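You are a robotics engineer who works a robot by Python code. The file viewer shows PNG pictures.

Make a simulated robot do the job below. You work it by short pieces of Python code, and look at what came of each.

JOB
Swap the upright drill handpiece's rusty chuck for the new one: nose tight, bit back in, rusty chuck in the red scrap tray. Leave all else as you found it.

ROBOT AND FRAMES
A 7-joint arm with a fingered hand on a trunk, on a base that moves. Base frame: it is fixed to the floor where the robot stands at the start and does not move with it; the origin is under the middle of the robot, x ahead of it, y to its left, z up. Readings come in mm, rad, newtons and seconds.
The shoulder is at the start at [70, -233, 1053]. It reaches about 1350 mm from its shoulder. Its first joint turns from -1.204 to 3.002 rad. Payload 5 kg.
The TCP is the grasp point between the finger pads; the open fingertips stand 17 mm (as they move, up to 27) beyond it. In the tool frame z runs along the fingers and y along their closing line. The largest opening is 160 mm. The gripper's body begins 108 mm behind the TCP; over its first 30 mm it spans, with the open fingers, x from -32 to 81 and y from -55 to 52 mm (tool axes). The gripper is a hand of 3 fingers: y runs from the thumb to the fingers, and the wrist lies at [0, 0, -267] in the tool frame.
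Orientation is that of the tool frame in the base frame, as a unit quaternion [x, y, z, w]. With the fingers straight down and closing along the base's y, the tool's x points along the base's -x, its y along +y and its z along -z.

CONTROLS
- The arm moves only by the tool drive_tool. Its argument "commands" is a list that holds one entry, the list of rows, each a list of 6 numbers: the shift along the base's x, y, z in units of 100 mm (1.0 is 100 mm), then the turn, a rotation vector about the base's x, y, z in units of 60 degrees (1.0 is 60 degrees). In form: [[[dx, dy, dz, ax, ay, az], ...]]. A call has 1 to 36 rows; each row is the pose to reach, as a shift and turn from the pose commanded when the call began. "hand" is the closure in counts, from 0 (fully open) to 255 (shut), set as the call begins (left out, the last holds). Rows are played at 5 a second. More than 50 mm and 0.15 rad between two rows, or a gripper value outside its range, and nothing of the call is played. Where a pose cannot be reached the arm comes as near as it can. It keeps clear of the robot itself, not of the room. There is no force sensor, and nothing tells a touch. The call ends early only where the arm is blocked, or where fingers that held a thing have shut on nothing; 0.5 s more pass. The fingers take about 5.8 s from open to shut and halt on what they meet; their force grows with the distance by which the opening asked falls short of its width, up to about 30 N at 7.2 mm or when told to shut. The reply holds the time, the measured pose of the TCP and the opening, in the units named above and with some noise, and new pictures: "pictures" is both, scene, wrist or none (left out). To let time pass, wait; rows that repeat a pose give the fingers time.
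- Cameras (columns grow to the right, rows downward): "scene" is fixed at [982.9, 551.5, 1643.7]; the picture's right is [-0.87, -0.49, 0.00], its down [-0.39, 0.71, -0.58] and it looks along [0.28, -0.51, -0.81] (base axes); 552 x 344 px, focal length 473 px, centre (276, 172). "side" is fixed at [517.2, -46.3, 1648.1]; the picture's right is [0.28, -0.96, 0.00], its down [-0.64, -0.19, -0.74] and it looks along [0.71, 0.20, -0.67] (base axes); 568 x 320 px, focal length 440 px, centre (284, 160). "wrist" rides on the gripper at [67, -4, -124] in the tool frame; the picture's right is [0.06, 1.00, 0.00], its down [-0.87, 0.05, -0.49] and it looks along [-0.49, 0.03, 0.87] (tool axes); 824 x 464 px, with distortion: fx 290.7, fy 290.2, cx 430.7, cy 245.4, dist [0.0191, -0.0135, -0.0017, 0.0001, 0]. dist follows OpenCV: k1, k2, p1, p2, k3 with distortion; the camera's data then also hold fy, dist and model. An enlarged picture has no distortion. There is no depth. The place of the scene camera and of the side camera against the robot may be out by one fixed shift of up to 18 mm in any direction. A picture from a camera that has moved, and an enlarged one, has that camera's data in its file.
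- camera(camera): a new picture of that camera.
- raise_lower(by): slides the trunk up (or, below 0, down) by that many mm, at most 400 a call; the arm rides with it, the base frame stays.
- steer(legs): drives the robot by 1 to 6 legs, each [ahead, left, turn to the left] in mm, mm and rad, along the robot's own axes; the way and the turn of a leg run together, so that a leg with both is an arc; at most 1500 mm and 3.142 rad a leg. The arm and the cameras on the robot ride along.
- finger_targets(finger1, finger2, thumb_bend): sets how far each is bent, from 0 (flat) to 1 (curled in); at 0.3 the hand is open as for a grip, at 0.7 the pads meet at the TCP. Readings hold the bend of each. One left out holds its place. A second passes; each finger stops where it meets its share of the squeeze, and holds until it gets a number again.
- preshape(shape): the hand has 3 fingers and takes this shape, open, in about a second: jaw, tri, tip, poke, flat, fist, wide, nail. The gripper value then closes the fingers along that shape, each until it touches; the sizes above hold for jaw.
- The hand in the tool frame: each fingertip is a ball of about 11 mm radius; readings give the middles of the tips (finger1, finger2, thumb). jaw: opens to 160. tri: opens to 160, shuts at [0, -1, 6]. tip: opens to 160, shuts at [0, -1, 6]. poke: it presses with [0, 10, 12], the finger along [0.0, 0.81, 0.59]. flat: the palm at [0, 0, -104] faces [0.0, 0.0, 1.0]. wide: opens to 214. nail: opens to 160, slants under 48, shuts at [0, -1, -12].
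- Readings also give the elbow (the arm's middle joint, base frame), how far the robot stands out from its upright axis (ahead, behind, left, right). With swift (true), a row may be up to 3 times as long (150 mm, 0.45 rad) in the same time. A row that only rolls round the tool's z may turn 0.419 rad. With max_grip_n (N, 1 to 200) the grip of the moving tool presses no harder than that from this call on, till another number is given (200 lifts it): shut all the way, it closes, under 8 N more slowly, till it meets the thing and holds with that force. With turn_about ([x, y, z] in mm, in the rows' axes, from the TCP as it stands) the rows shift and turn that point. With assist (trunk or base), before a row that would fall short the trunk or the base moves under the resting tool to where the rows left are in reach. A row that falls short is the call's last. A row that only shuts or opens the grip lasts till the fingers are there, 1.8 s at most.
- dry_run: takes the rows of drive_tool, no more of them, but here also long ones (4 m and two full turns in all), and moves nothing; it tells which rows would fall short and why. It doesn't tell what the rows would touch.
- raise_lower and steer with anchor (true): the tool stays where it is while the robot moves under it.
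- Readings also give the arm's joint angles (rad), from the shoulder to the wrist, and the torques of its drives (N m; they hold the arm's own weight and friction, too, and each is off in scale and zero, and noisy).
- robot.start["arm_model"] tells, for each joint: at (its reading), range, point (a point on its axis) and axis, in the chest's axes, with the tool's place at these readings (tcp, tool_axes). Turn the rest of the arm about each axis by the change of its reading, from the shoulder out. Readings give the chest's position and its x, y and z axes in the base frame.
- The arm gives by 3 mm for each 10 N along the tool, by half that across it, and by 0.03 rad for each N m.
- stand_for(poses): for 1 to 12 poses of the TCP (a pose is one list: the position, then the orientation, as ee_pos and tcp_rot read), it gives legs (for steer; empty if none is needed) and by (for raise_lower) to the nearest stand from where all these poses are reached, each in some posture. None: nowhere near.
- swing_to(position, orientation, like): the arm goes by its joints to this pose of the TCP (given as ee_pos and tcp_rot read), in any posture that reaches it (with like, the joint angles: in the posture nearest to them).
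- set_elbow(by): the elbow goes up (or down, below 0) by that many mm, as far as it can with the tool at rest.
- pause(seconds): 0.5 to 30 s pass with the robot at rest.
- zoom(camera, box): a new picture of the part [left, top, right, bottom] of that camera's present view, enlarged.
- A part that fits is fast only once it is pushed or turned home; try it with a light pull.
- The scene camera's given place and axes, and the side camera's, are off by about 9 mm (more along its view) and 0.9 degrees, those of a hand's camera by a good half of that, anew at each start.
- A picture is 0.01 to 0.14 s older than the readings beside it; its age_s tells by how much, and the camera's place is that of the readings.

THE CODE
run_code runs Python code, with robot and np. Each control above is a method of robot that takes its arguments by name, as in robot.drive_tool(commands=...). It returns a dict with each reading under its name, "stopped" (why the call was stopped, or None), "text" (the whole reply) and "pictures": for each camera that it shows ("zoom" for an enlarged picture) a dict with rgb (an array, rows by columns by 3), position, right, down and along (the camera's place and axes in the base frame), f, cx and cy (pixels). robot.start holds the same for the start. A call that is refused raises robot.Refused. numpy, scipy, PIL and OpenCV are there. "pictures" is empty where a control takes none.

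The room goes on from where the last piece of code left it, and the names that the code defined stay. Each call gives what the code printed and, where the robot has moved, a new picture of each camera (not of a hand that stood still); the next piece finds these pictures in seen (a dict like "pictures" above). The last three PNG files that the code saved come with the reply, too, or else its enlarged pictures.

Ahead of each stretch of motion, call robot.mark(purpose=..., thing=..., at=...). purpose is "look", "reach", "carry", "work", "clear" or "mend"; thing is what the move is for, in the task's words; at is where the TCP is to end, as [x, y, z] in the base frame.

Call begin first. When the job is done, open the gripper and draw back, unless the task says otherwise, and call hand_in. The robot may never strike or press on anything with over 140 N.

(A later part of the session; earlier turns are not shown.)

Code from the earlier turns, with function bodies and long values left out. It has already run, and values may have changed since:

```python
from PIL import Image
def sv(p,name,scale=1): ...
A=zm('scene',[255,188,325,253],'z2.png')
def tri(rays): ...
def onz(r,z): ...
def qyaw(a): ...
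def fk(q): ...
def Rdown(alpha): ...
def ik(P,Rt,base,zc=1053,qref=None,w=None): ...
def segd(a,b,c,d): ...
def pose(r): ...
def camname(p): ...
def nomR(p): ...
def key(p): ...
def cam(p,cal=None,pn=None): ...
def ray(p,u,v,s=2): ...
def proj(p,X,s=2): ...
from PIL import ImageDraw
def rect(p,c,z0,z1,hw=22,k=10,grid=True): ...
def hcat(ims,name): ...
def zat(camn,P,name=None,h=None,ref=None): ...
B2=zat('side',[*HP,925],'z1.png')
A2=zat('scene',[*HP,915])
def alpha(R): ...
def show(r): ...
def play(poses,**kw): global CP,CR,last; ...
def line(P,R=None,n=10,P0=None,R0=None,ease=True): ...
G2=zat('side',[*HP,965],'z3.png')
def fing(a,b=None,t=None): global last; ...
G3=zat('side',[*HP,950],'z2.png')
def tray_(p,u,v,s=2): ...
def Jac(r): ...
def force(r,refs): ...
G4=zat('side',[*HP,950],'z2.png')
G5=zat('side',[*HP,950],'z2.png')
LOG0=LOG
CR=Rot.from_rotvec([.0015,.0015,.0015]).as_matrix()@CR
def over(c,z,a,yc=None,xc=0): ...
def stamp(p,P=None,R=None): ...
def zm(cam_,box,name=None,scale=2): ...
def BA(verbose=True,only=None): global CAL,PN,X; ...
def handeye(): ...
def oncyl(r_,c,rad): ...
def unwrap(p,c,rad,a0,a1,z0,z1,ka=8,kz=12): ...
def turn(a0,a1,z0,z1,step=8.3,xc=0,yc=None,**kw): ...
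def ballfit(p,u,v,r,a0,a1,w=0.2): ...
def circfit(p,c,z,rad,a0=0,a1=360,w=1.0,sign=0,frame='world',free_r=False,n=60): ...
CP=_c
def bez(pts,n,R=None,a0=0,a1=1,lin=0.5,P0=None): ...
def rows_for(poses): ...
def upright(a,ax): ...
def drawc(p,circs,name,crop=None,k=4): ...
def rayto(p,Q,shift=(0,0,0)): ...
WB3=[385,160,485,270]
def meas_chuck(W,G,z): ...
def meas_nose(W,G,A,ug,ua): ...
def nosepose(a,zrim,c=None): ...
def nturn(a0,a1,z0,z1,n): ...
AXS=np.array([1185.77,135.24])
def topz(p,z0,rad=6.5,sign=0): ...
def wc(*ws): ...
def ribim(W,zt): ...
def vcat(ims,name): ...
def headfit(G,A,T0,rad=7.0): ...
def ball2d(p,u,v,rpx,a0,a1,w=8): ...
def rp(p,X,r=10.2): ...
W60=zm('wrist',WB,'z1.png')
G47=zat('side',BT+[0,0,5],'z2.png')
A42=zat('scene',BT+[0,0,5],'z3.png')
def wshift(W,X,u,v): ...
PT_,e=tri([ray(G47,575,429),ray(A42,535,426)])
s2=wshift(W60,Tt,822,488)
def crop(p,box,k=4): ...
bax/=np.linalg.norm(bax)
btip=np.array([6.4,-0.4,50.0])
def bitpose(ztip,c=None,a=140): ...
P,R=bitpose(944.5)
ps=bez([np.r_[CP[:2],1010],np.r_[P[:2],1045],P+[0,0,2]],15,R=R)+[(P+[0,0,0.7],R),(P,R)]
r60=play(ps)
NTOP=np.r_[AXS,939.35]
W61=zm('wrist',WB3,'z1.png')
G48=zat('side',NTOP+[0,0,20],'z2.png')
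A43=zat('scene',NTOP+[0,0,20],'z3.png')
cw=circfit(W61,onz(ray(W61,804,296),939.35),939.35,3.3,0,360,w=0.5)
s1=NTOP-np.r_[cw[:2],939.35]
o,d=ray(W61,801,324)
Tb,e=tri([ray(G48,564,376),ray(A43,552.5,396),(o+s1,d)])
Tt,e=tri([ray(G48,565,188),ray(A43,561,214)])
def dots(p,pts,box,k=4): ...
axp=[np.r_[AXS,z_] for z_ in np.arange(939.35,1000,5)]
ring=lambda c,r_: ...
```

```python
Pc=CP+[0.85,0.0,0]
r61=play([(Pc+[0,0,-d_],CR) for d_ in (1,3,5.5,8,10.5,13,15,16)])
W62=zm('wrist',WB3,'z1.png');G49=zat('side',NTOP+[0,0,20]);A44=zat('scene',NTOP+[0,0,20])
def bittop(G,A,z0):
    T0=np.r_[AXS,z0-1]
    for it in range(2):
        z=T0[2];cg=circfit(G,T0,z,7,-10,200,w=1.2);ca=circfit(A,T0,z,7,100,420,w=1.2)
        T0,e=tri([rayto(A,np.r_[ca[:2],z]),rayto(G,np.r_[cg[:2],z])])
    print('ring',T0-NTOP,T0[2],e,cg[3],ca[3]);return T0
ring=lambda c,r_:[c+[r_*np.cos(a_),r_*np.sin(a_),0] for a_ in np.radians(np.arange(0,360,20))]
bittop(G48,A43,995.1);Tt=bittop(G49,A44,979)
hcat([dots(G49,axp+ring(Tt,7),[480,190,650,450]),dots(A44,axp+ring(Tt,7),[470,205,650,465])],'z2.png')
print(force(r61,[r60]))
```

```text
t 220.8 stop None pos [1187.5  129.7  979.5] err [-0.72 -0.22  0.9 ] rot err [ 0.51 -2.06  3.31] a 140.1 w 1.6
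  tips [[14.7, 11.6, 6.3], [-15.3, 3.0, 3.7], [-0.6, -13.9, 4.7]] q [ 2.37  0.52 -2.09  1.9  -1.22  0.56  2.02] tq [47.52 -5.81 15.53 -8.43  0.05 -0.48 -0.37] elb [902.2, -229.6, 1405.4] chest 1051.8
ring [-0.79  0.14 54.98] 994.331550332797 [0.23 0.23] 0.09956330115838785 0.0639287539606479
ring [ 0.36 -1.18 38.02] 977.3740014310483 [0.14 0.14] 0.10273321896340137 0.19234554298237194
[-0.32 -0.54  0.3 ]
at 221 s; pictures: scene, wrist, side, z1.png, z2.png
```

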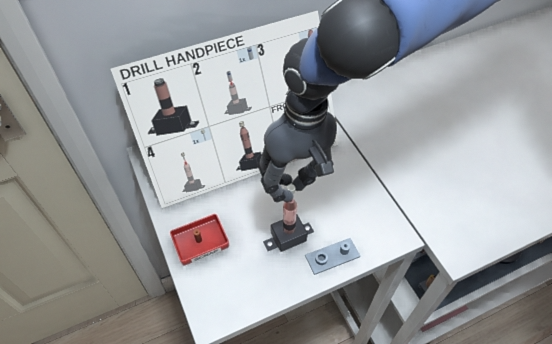

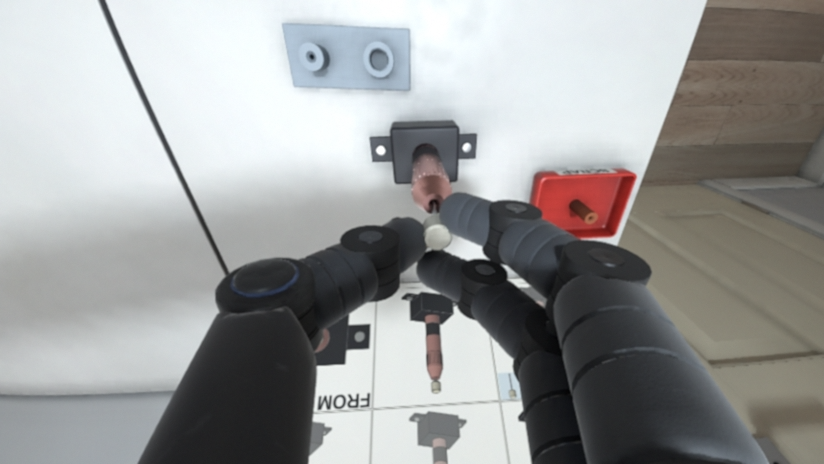

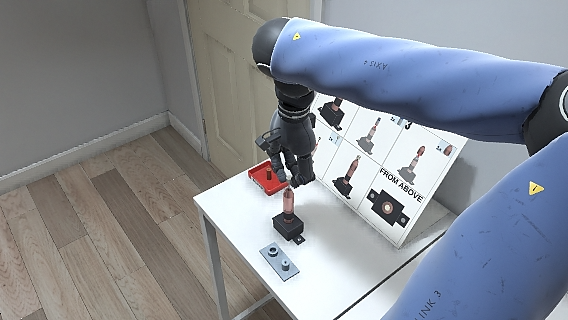

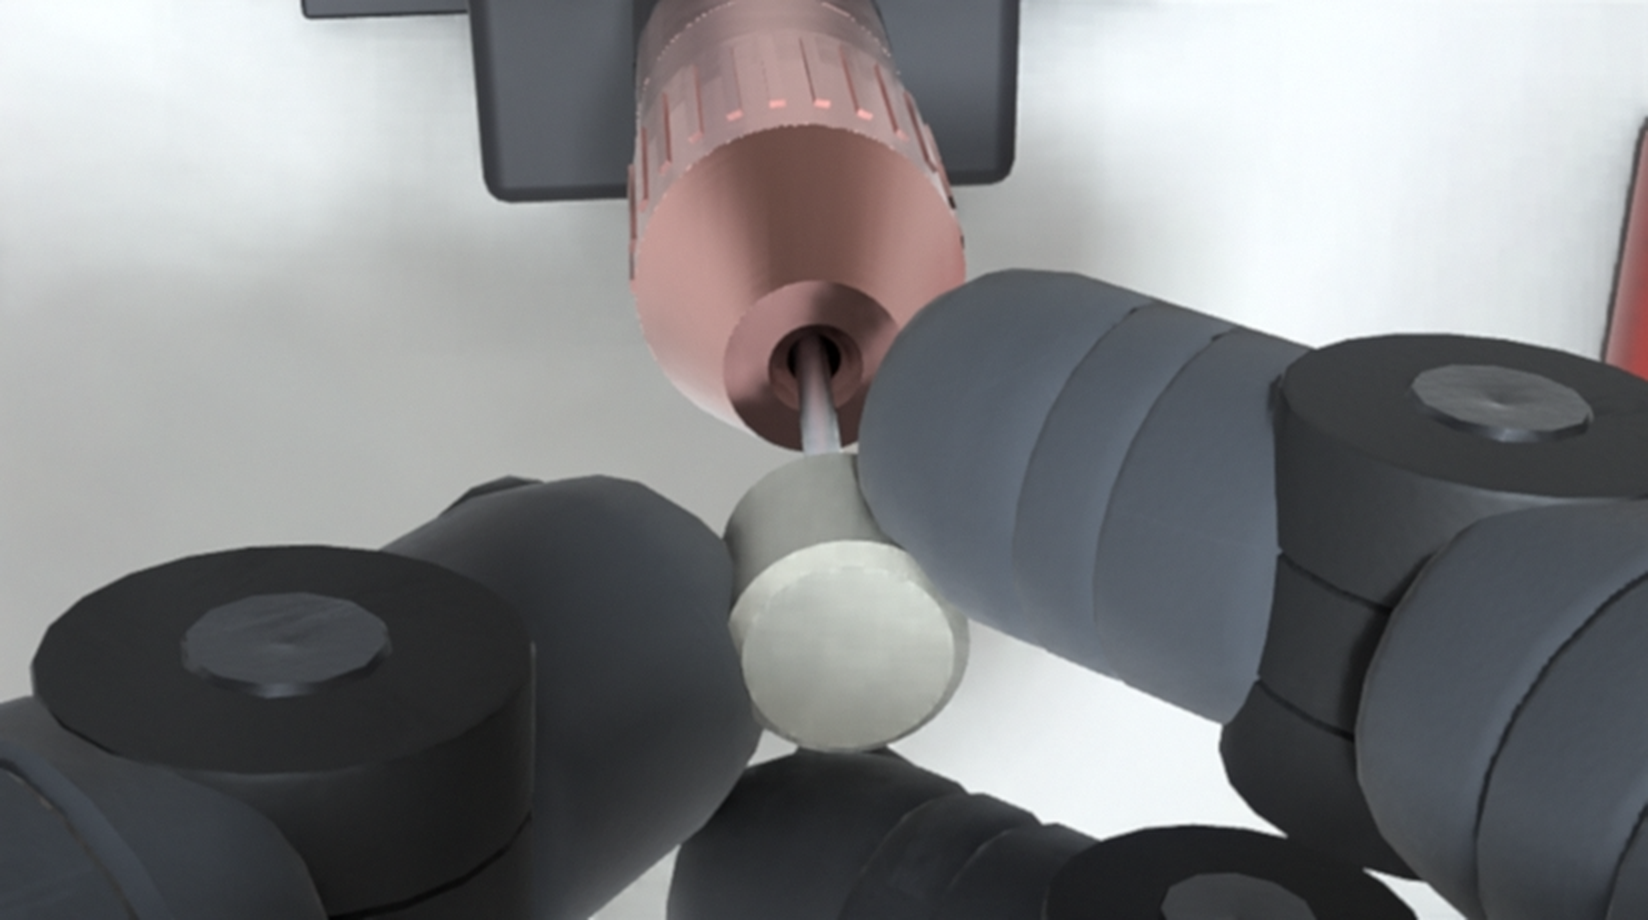

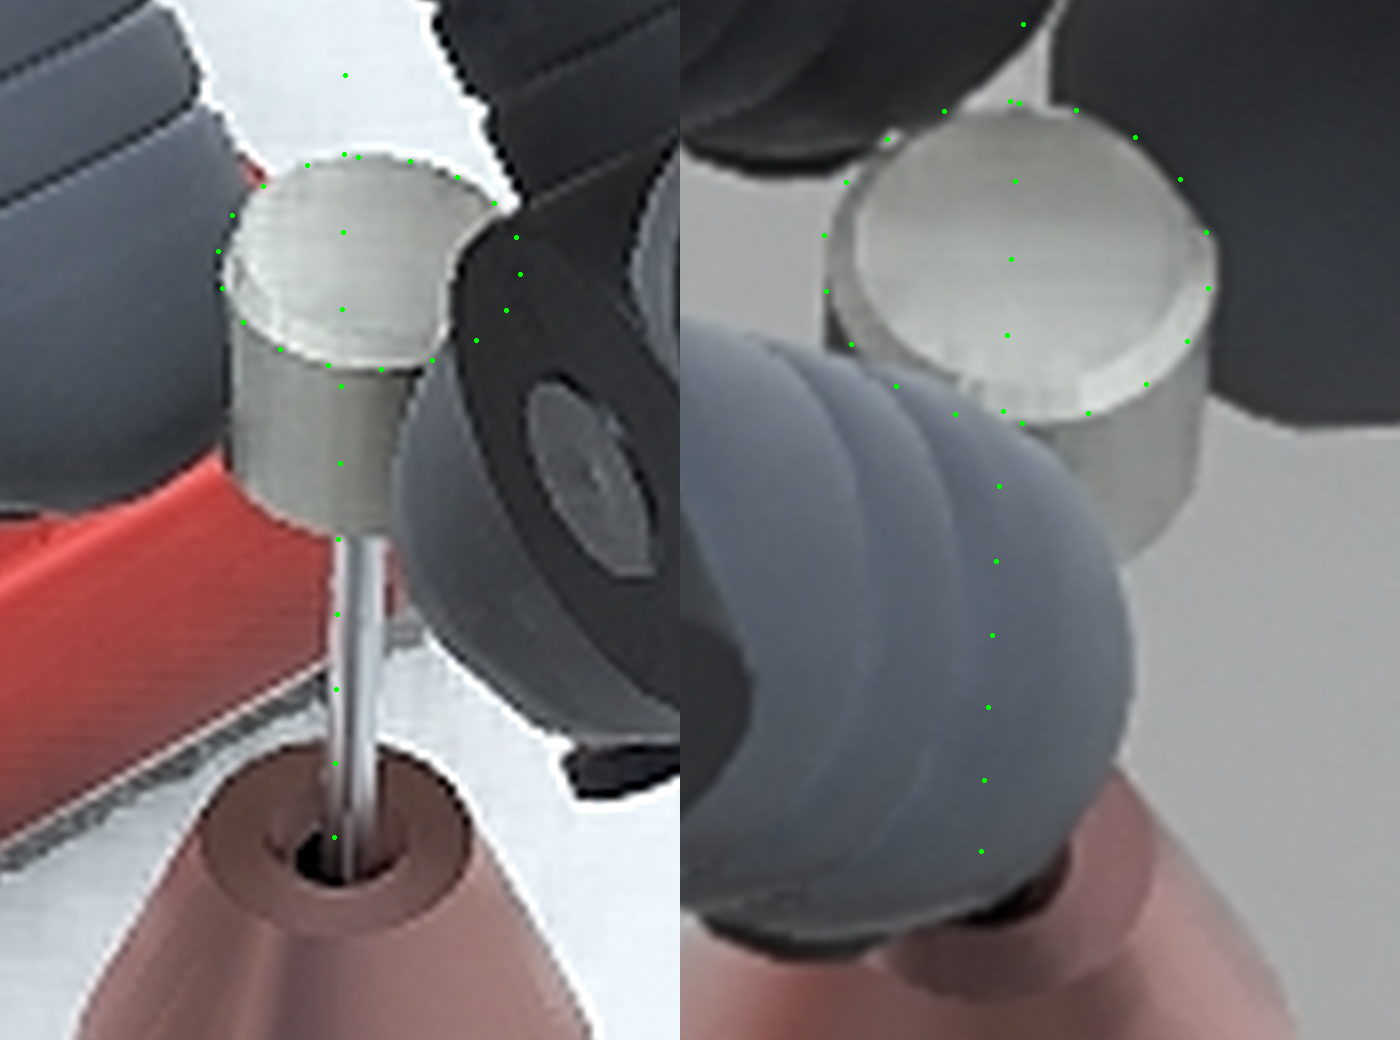

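```python
for a_ in (A,A2):
    try:
        print(camname(a_),camname(B2));bittop(B2,a_,957.5)
    except Exception as ex: print(ex)
Pc=CP+[-0.3,0.9,0]
r62=play([(Pc+[0,0,-d_],CR) for d_ in (1,2.5,4,5.5,7,8.5,10.5,12.5,14.5,16)])
W63=zm('wrist',WB3,'z1.png');G50=zat('side',NTOP+[0,0,20]);A45=zat('scene',NTOP+[0,0,20])
Tt=bittop(G50,A45,962.6)
hcat([dots(G50,axp+ring(Tt,7),[480,220,650,480]),dots(A45,axp+ring(Tt,7),[470,235,650,495])],'z2.png')
print(force(r62,[r60,r61]))
hcat([rect(B2,AXS,915,975),rect(A,AXS,915,975),rect(G50,AXS,915,975)],'z3.png')
```

```text
scene side
ring [-0.31  1.62 17.77] 957.1161449689097 [0.17 0.17] 0.0959771398520406 0.11661693263592143
scene side
ring [-1.33  1.19 19.05] 958.4046824419867 [0.02 0.02] 0.08445333333846339 0.29191403383911796
t 223.0 stop None pos [1188.2  130.3  962. ] err [ 0.28 -0.52 -0.6 ] rot err [ 0.51 -2.06  3.31] a 140.1 w 1.6
  tips [[14.7, 11.6, 6.3], [-15.3, 3.0, 3.7], [-0.6, -13.9, 4.7]] q [ 2.35  0.52 -2.09  1.91 -1.21  0.53  2.04] tq [48.3  -6.74 16.65 -7.64  0.39 -0.3  -0.42] elb [904.9, -229.5, 1394.4] chest 1051.8
ring [ 0.38  0.08 21.59] 960.9401328114212 [0.19 0.19] 0.14480254945467275 0.22310156876668152
[-0.87  1.02  0.1 ]
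at 223 s; pictures: scene, wrist, side, z1.png, z2.png, z3.png
```

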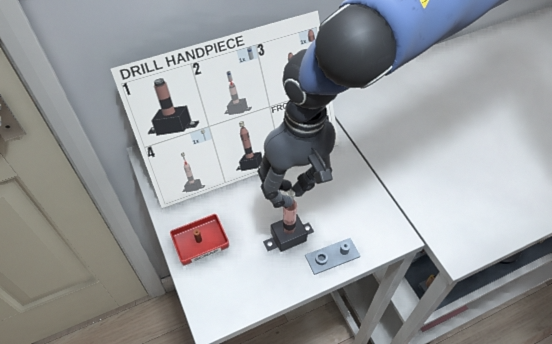

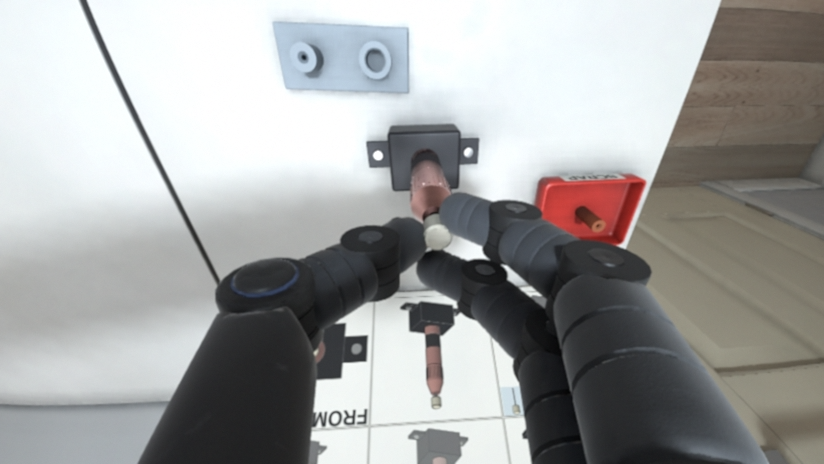

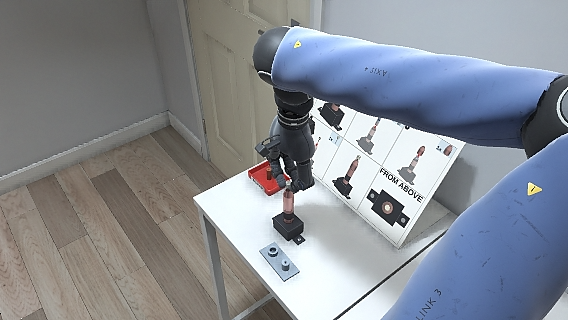

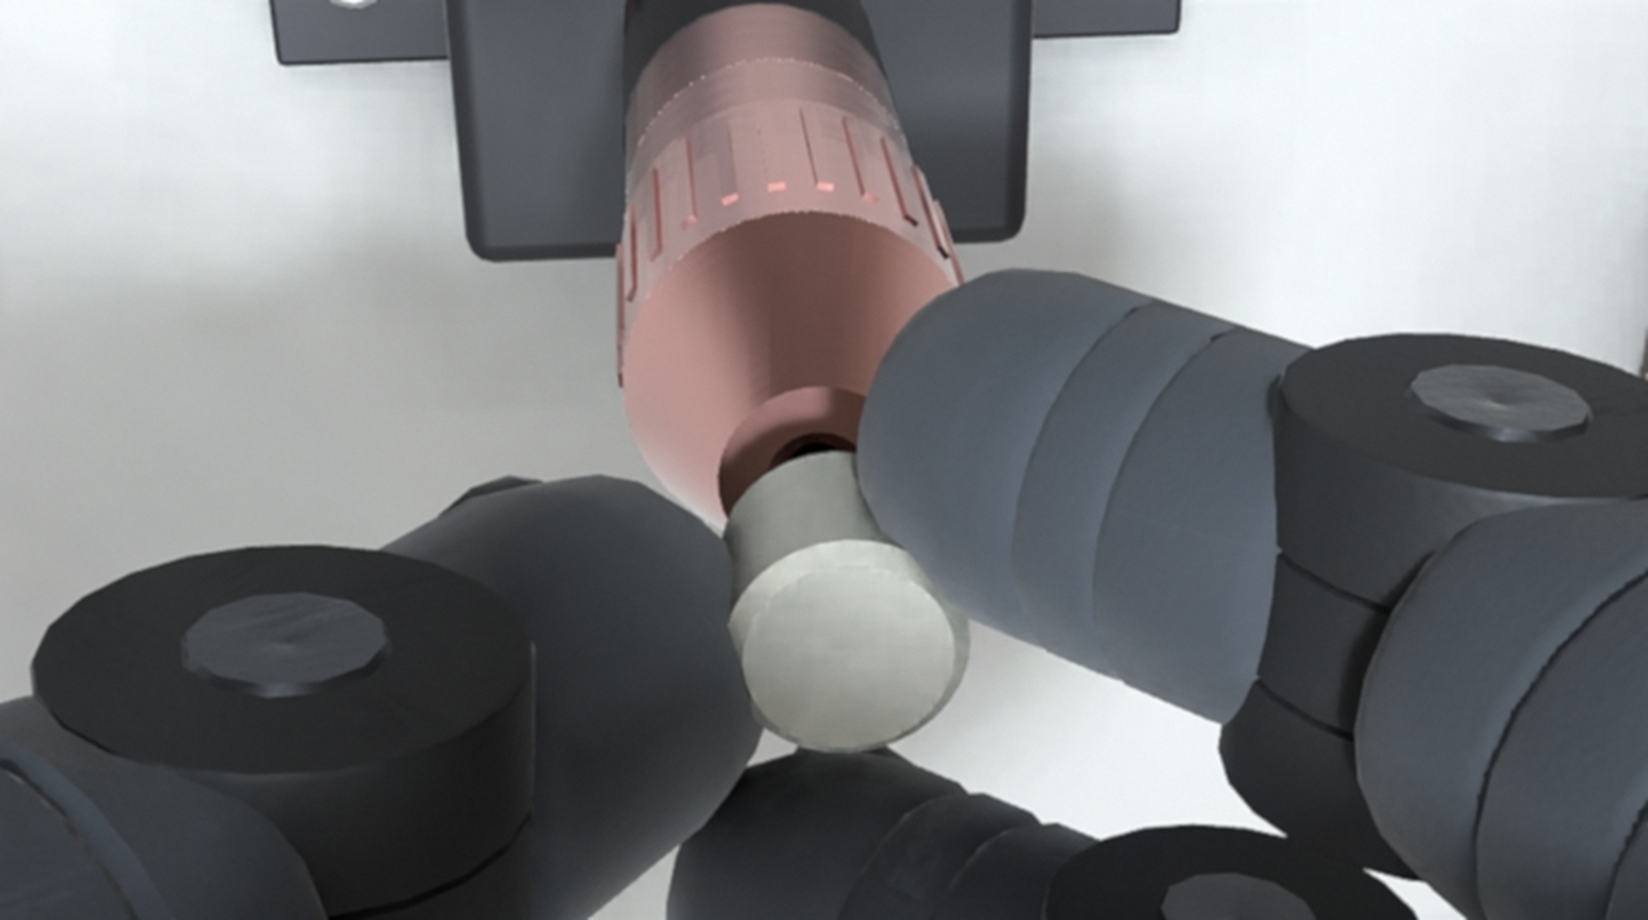

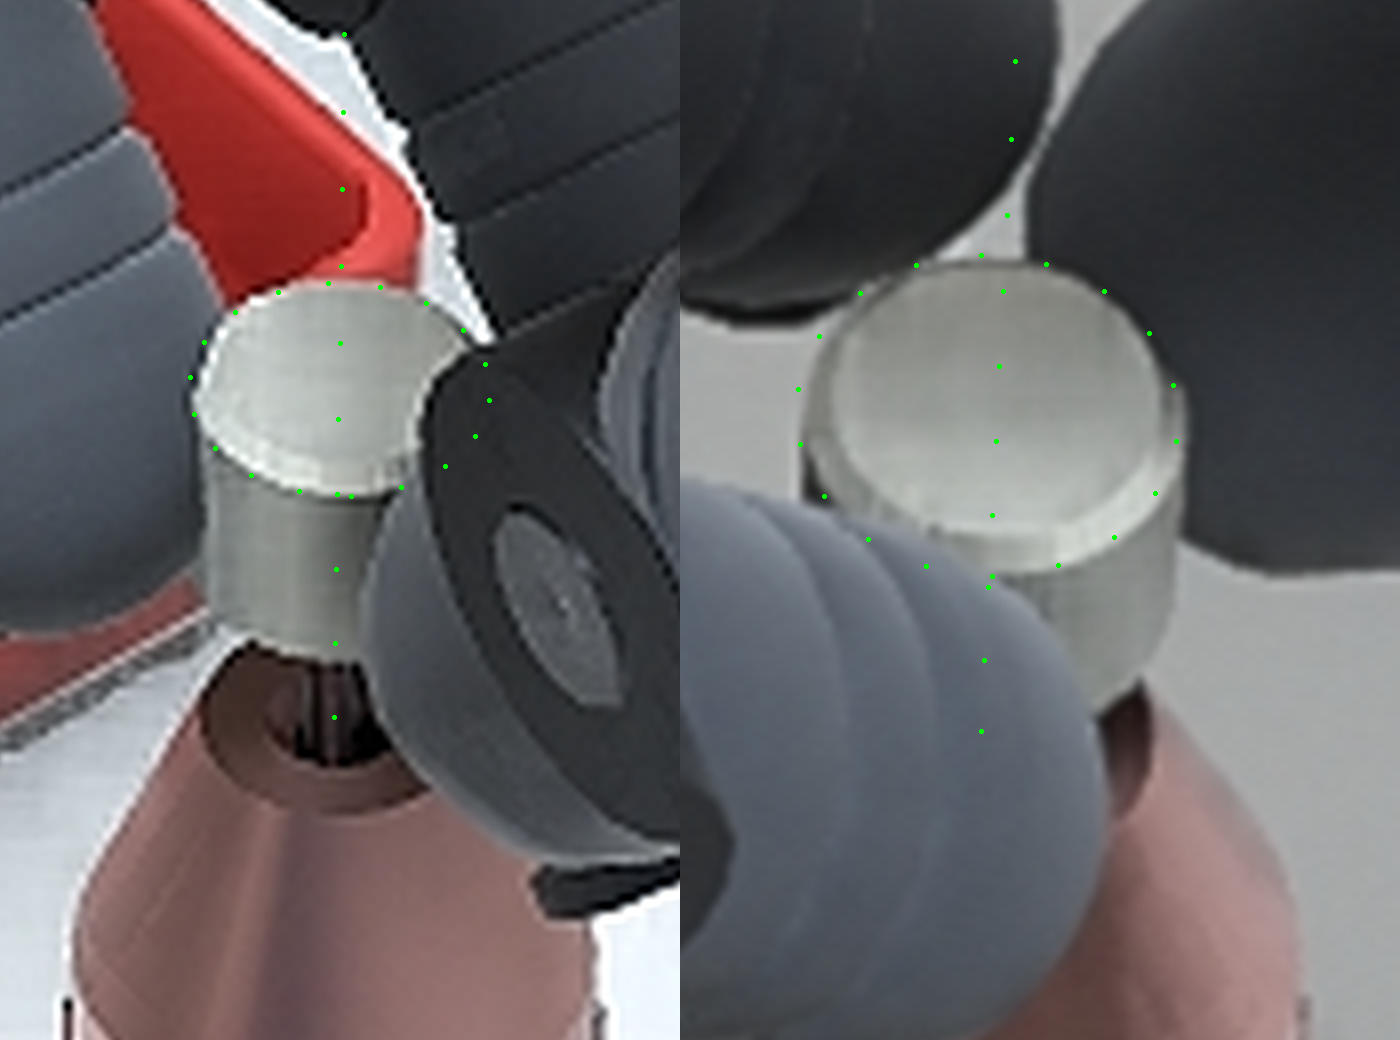

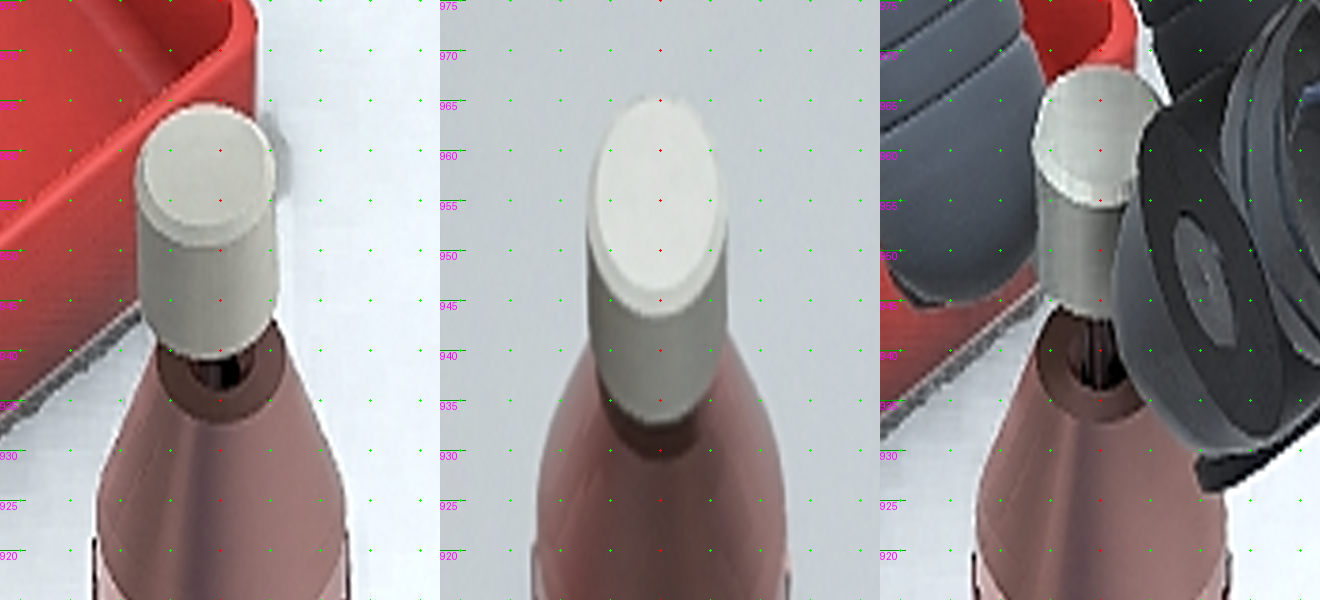

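```python
Pc=CP+[-0.15,0,0]
robot.mark(purpose='work',thing='bit',at=[float(x) for x in Pc+[0,0,-6]])
r63=play([(Pc+[0,0,-d_],CR) for d_ in (1.2,2.6,4,5.2,6)])
W64=zm('wrist',WB3,'z1.png');G51=zat('side',NTOP+[0,0,20]);A46=zat('scene',NTOP+[0,0,20])
Tt=bittop(G51,A46,958)
hcat([dots(G51,axp+ring(Tt,7),[480,220,650,480]),dots(A46,axp+ring(Tt,7),[470,235,650,495])],'z2.png')
print(force(r63,[r60,r61,r62]))
hcat([rect(B2,AXS,915,975),rect(G51,AXS,915,975),rect(A,AXS,915,975),rect(A46,AXS,915,975)],'z3.png')
```

```text
t 224.1 stop None pos [1188.3  131.3  959.4] err [0.53 0.48 2.8 ] rot err [ 0.51 -2.06  3.31] a 140.1 w 1.6
  tips [[14.7, 11.6, 6.3], [-15.3, 3.0, 3.7], [-0.6, -13.9, 4.7]] q [ 2.35  0.52 -2.09  1.92 -1.21  0.52  2.04] tq [46.24 -6.35 15.32 -7.04  0.29 -0.31 -0.49] elb [911.3, -231.0, 1393.2] chest 1051.9
ring [ 0.12  0.28 17.82] 957.1698322944322 [0.13 0.13] 0.10959688487153985 0.10807370723508969
[-0.34  0.41 -2.77]
at 224 s; pictures: scene, wrist, side, z1.png, z2.png, z3.png
```

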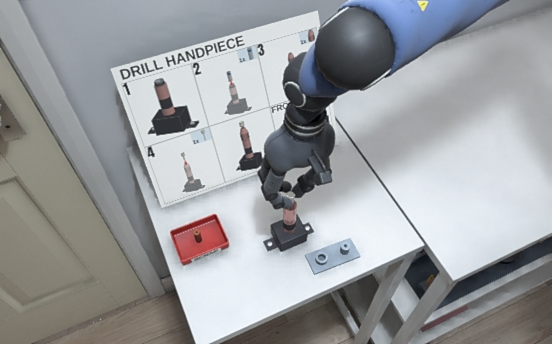

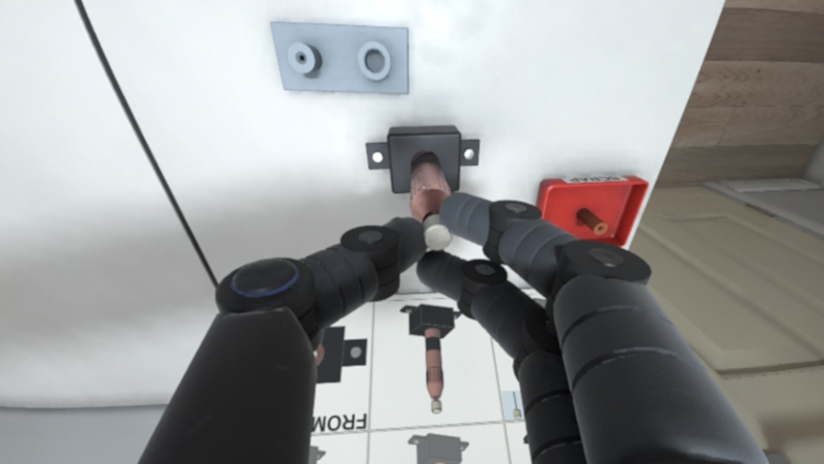

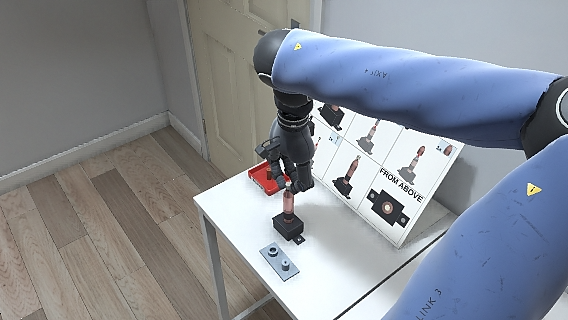

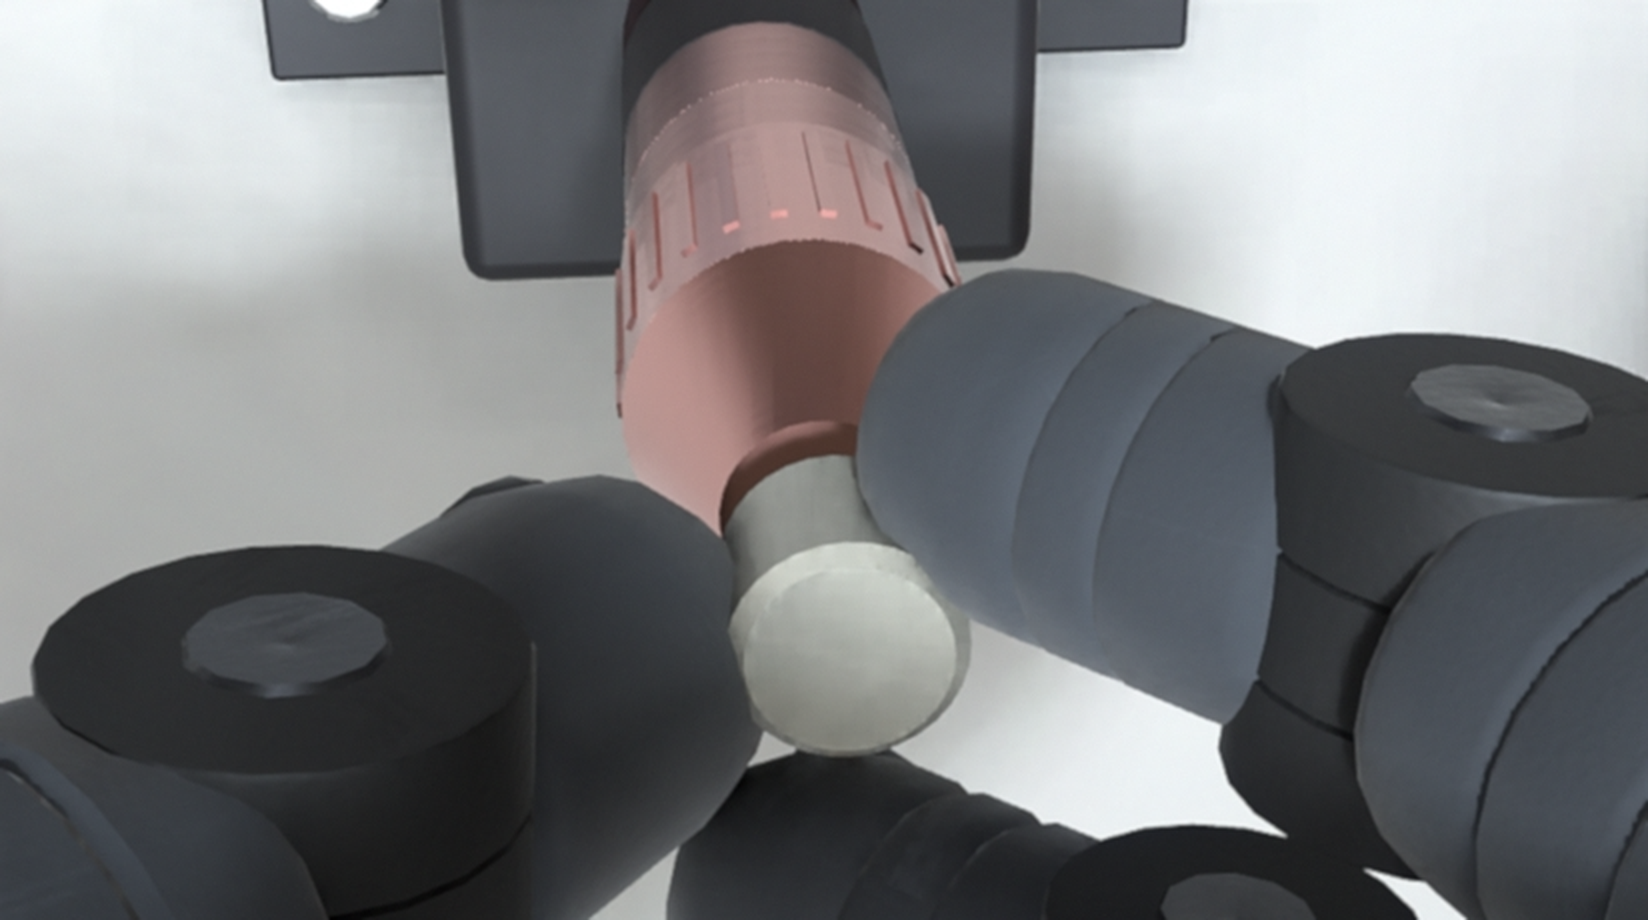

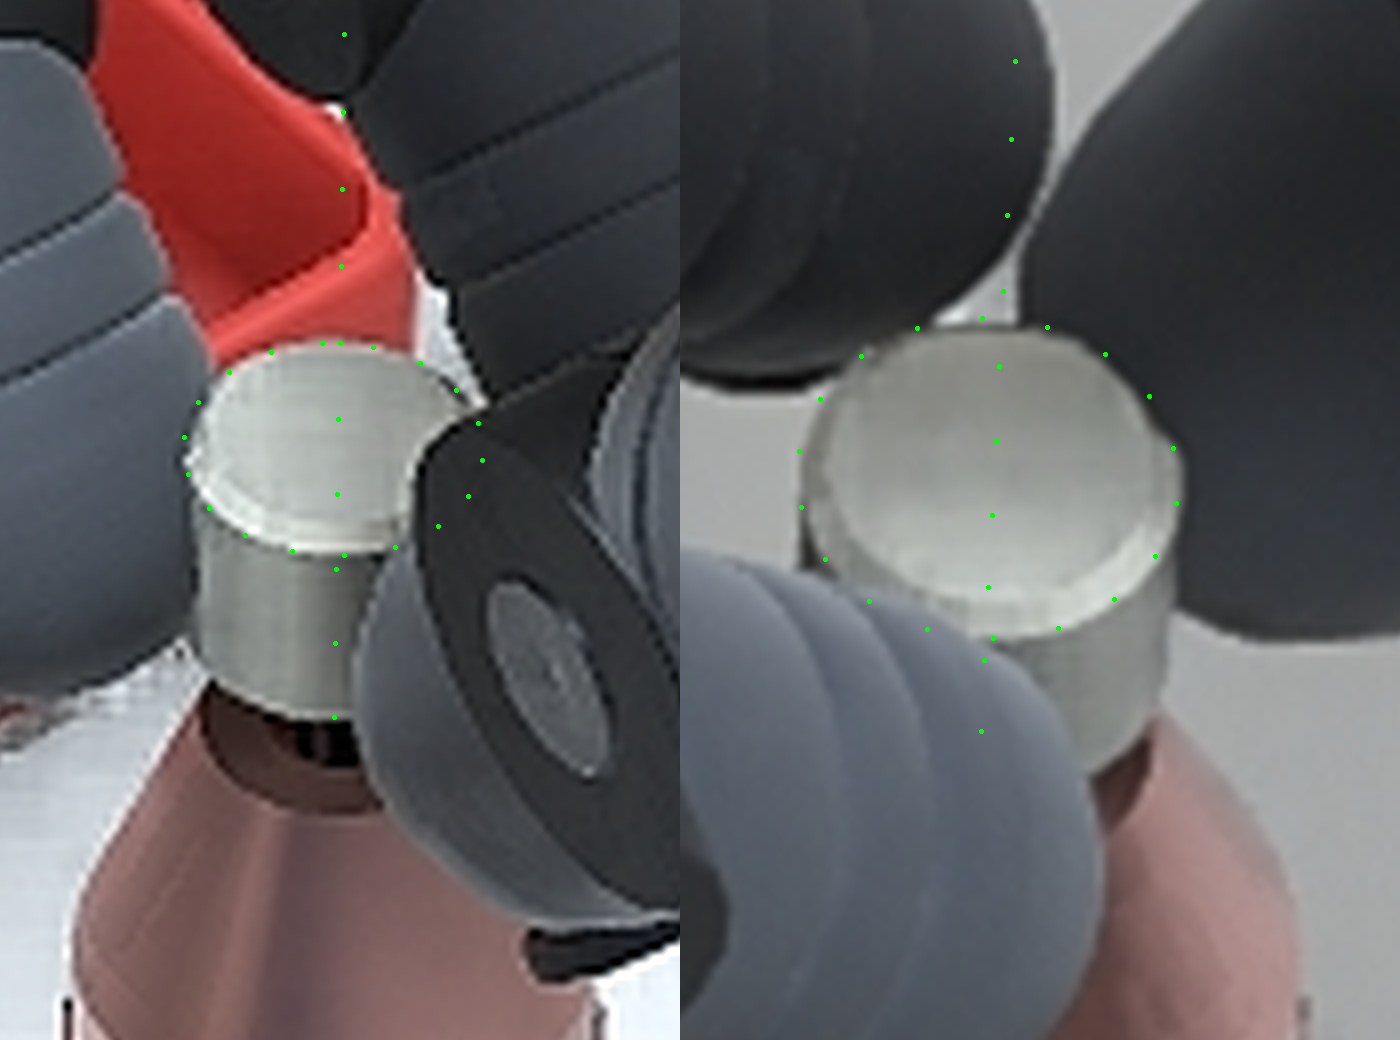

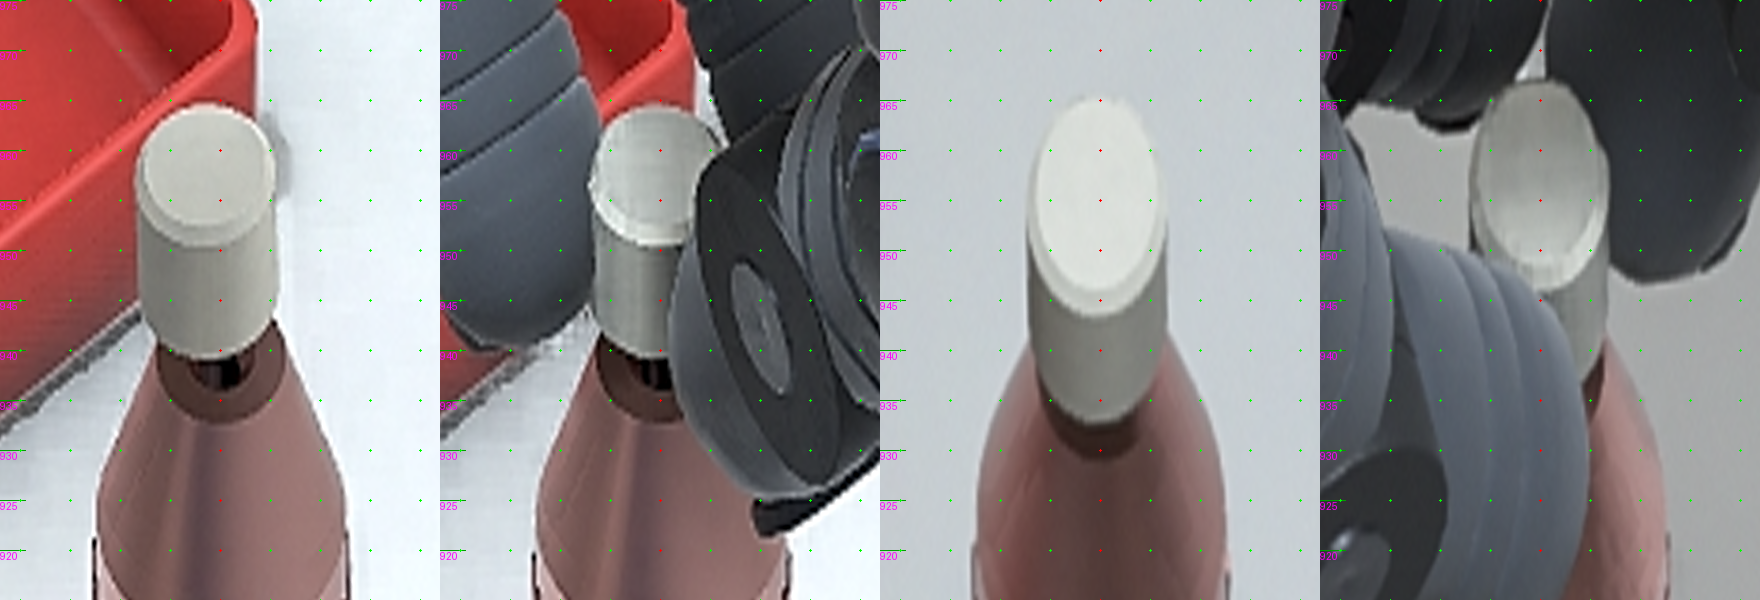

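```python
r64=play([(CP+[0,0,-d_],CR) for d_ in (0.8,1.5)])
W65=zm('wrist',WB3);G52=zat('side',NTOP+[0,0,20]);A47=zat('scene',NTOP+[0,0,20])
Tt=bittop(G52,A47,958);print(force(r64,[r60,r61,r62]))
r65=play(line(np.r_[CP[:2],959.6],n=4))
W66=zm('wrist',WB3,'z1.png');G53=zat('side',NTOP+[0,0,20]);A48=zat('scene',NTOP+[0,0,20])
Tt=bittop(G53,A48,958.5);print(force(r65,[r60,r61,r62]))
hcat([rect(B2,AXS,915,975),rect(G51,AXS,915,975),rect(G52,AXS,915,975),rect(G53,AXS,915,975)],'z3.png')
```

```text
t 224.9 stop None pos [1187.9  131.5  956.6] err [0.13 0.68 1.5 ] rot err [3.82 1.07 1.6 ] a 140.0 w 1.6
  tips [[14.7, 11.6, 6.3], [-15.3, 3.0, 3.7], [-0.6, -13.9, 4.7]] q [ 2.34  0.52 -2.08  1.92 -1.21  0.52  2.04] tq [45.48 -7.28 15.05 -6.55  0.07 -0.28 -0.51] elb [912.9, -232.7, 1388.9] chest 1051.8
ring [ 0.19  0.77 18.03] 957.3811285453256 [0.28 0.28] 0.09193475167855603 0.07185968631201867
[-0.62 -0.08 -3.84]
t 226.0 stop None pos [1187.1  131.   959.2] err [-0.67  0.18 -0.4 ] rot err [ 1.25 -0.13  1.49] a 140.0 w 2.8
  tips [[14.7, 11.6, 6.3], [-15.2, 5.6, 5.1], [0.3, -15.7, 6.1]] q [ 2.35  0.52 -2.08  1.92 -1.21  0.52  2.04] tq [48.56 -5.39 16.01 -7.36  0.13 -0.32 -0.6 ] elb [912.1, -232.4, 1390.3] chest 1051.8
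ring [ 0.67 -0.53 19.83] 959.1758858363296 [0.22 0.22] 0.0760143214979565 0.09404324770591321
[-0.73 -0.17 -0.3 ]
at 226 s; pictures: scene, wrist, side, z1.png, z3.png
```

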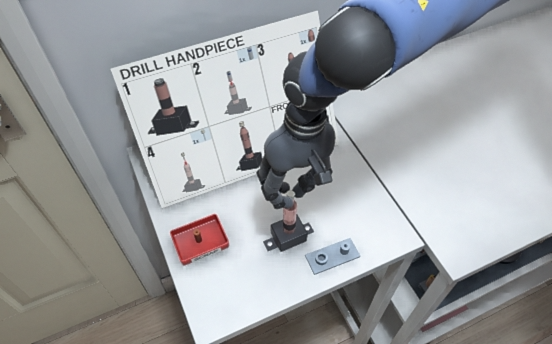

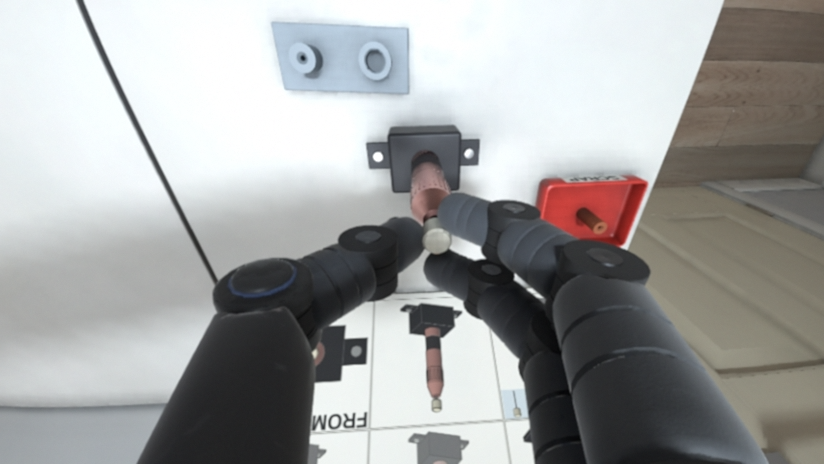

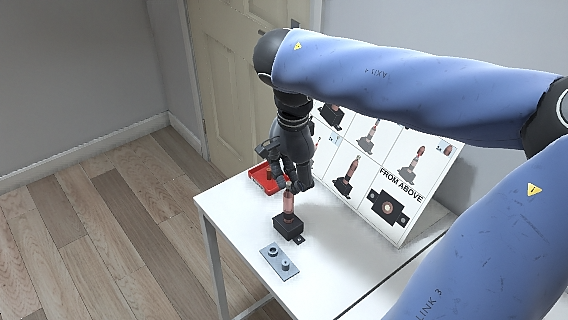

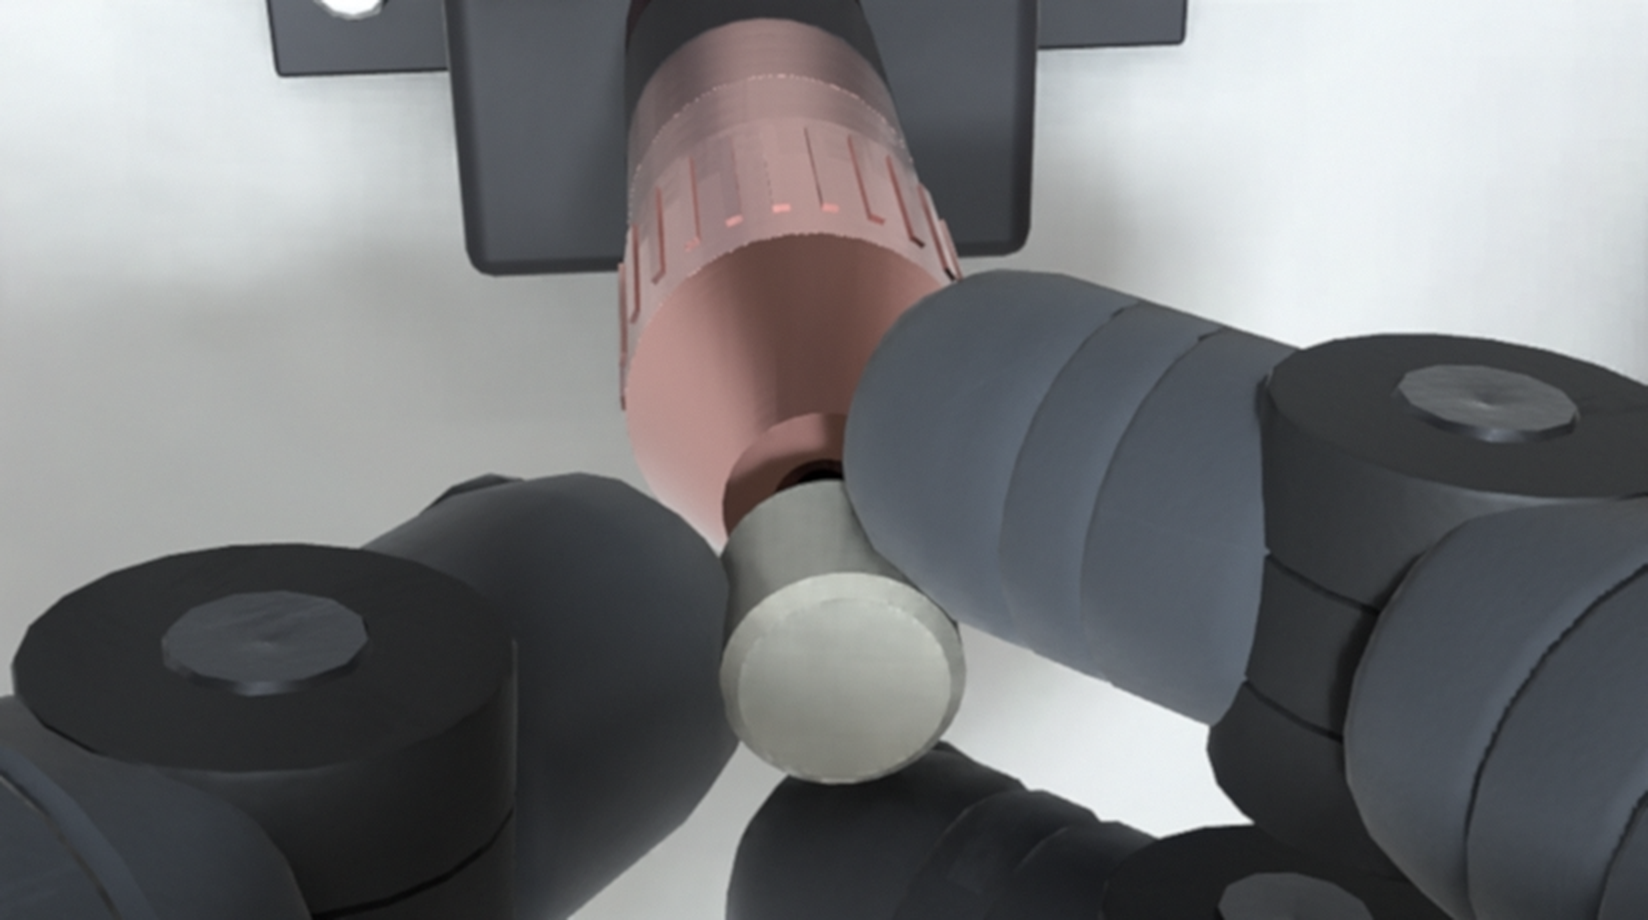

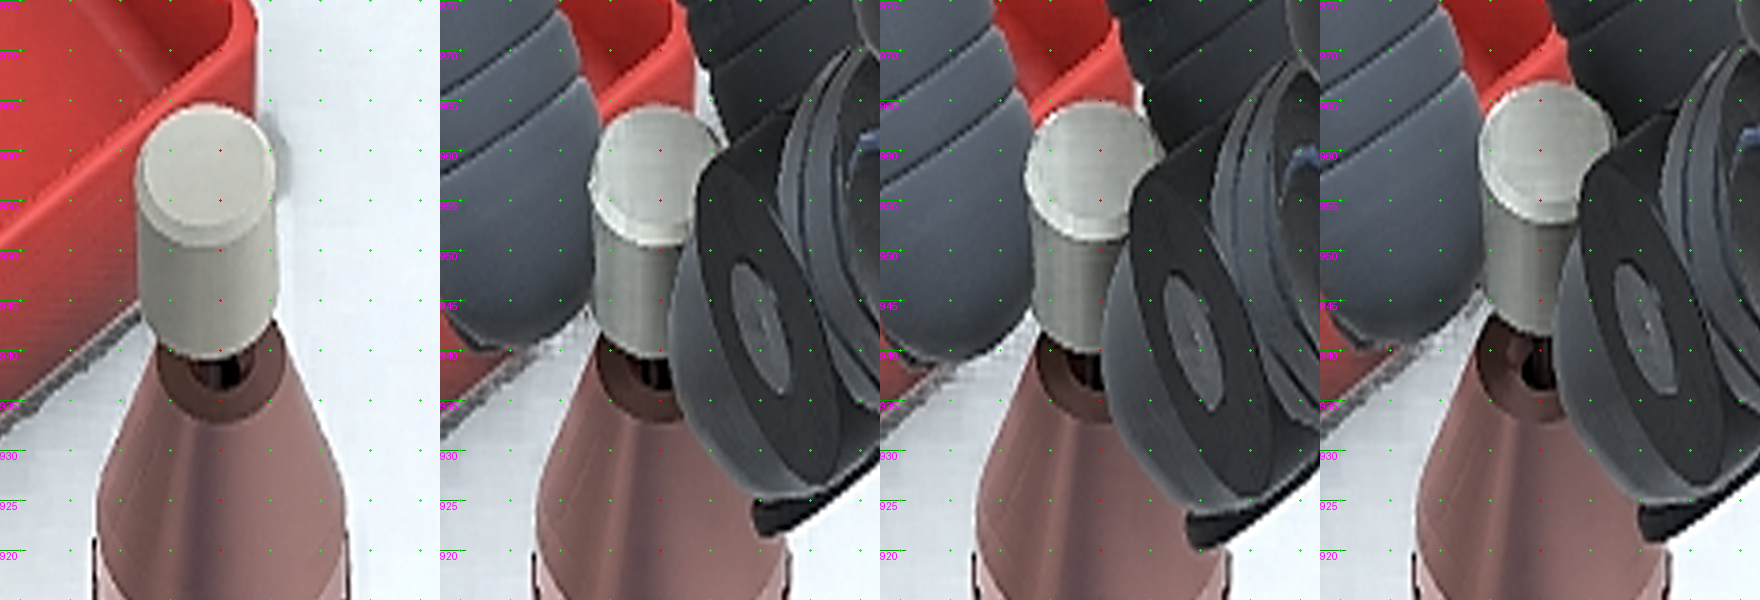

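```python
for P_,R_,r_ in LOG0: print(r_['time_s'],P_,pose(r_)[0]-P_,np.array(r_['joint torques']),r_['grip_width'])
zm('scene',[150,115,280,205],'z1.png');zm('wrist',[290,270,580,464],'z2.png')
ims=[]
for g_ in (B2,G2,G3,G4,G5):
    try: ims.append(rect(g_,AXS,915,985,hw=18,k=9))
    except Exception as ex: print(ex)
hcat(ims,'z3.png')
```

```text
8.4 [1186.8  131.8  986. ] [-0.7 -0.4  1. ] [48.55 -5.76 14.27 -9.08 -0.08 -0.19 -0.67] 32.1
10.0 [1186.6  131.8  956. ] [-0.8  1.5 -0.5] [49.01 -4.35 15.85 -8.9   0.02 -0.29 -0.4 ] 25.0
11.7 [1186.6  131.8  956. ] [-1.   0.3 -1.5] [49.01 -6.74 20.28 -9.05  0.94 -0.11 -0.68] 0.0
13.0 [1186.6  131.8  956. ] [-2.1  1.1  0.3] [48.37 -6.42 14.28 -9.09  0.37 -0.17 -0.68] 14.9
14.4 [1186.6  131.6  966. ] [-0.9  1.   1.4] [49.28 -6.55 15.15 -8.82 -0.09 -0.19 -0.48] 15.7
15.5 [1187.2  131.   955.5] [-0.1  0.8  1.6] [48.38 -5.45 14.55 -8.06  0.02 -0.38 -0.72] 11.7
16.7 [1187.2  131.   955.5] [-0.1  0.6  1.4] [49.06 -5.37 15.45 -9.24  0.32 -0.32 -0.57] 7.2
18.1 [1187.2  130.8  964. ] [-0.4 -0.3  0.3] [50.57 -4.7  15.38 -8.78  0.14 -0.25 -0.55] 7.2
20.0 [1187.2  129.3  994. ] [-1.9  2.3  0.3] [48.   -4.25 14.85 -8.76 -0.21  0.03 -0.52] 7.2
23.3 [1076.72   88.9   882.78] [-1.02  1.8   0.62] [ 44.95 -10.42  14.34  -7.1    0.03  -0.2   -0.46] 7.1
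25.9 [1075.22   88.4   851.78] [-2.52  0.6   1.32] [43.23 -9.61 15.22 -4.33 -0.03 -0.04 -0.6 ] 6.9
at 226 s; pictures: z1.png, z2.png, z3.png
```

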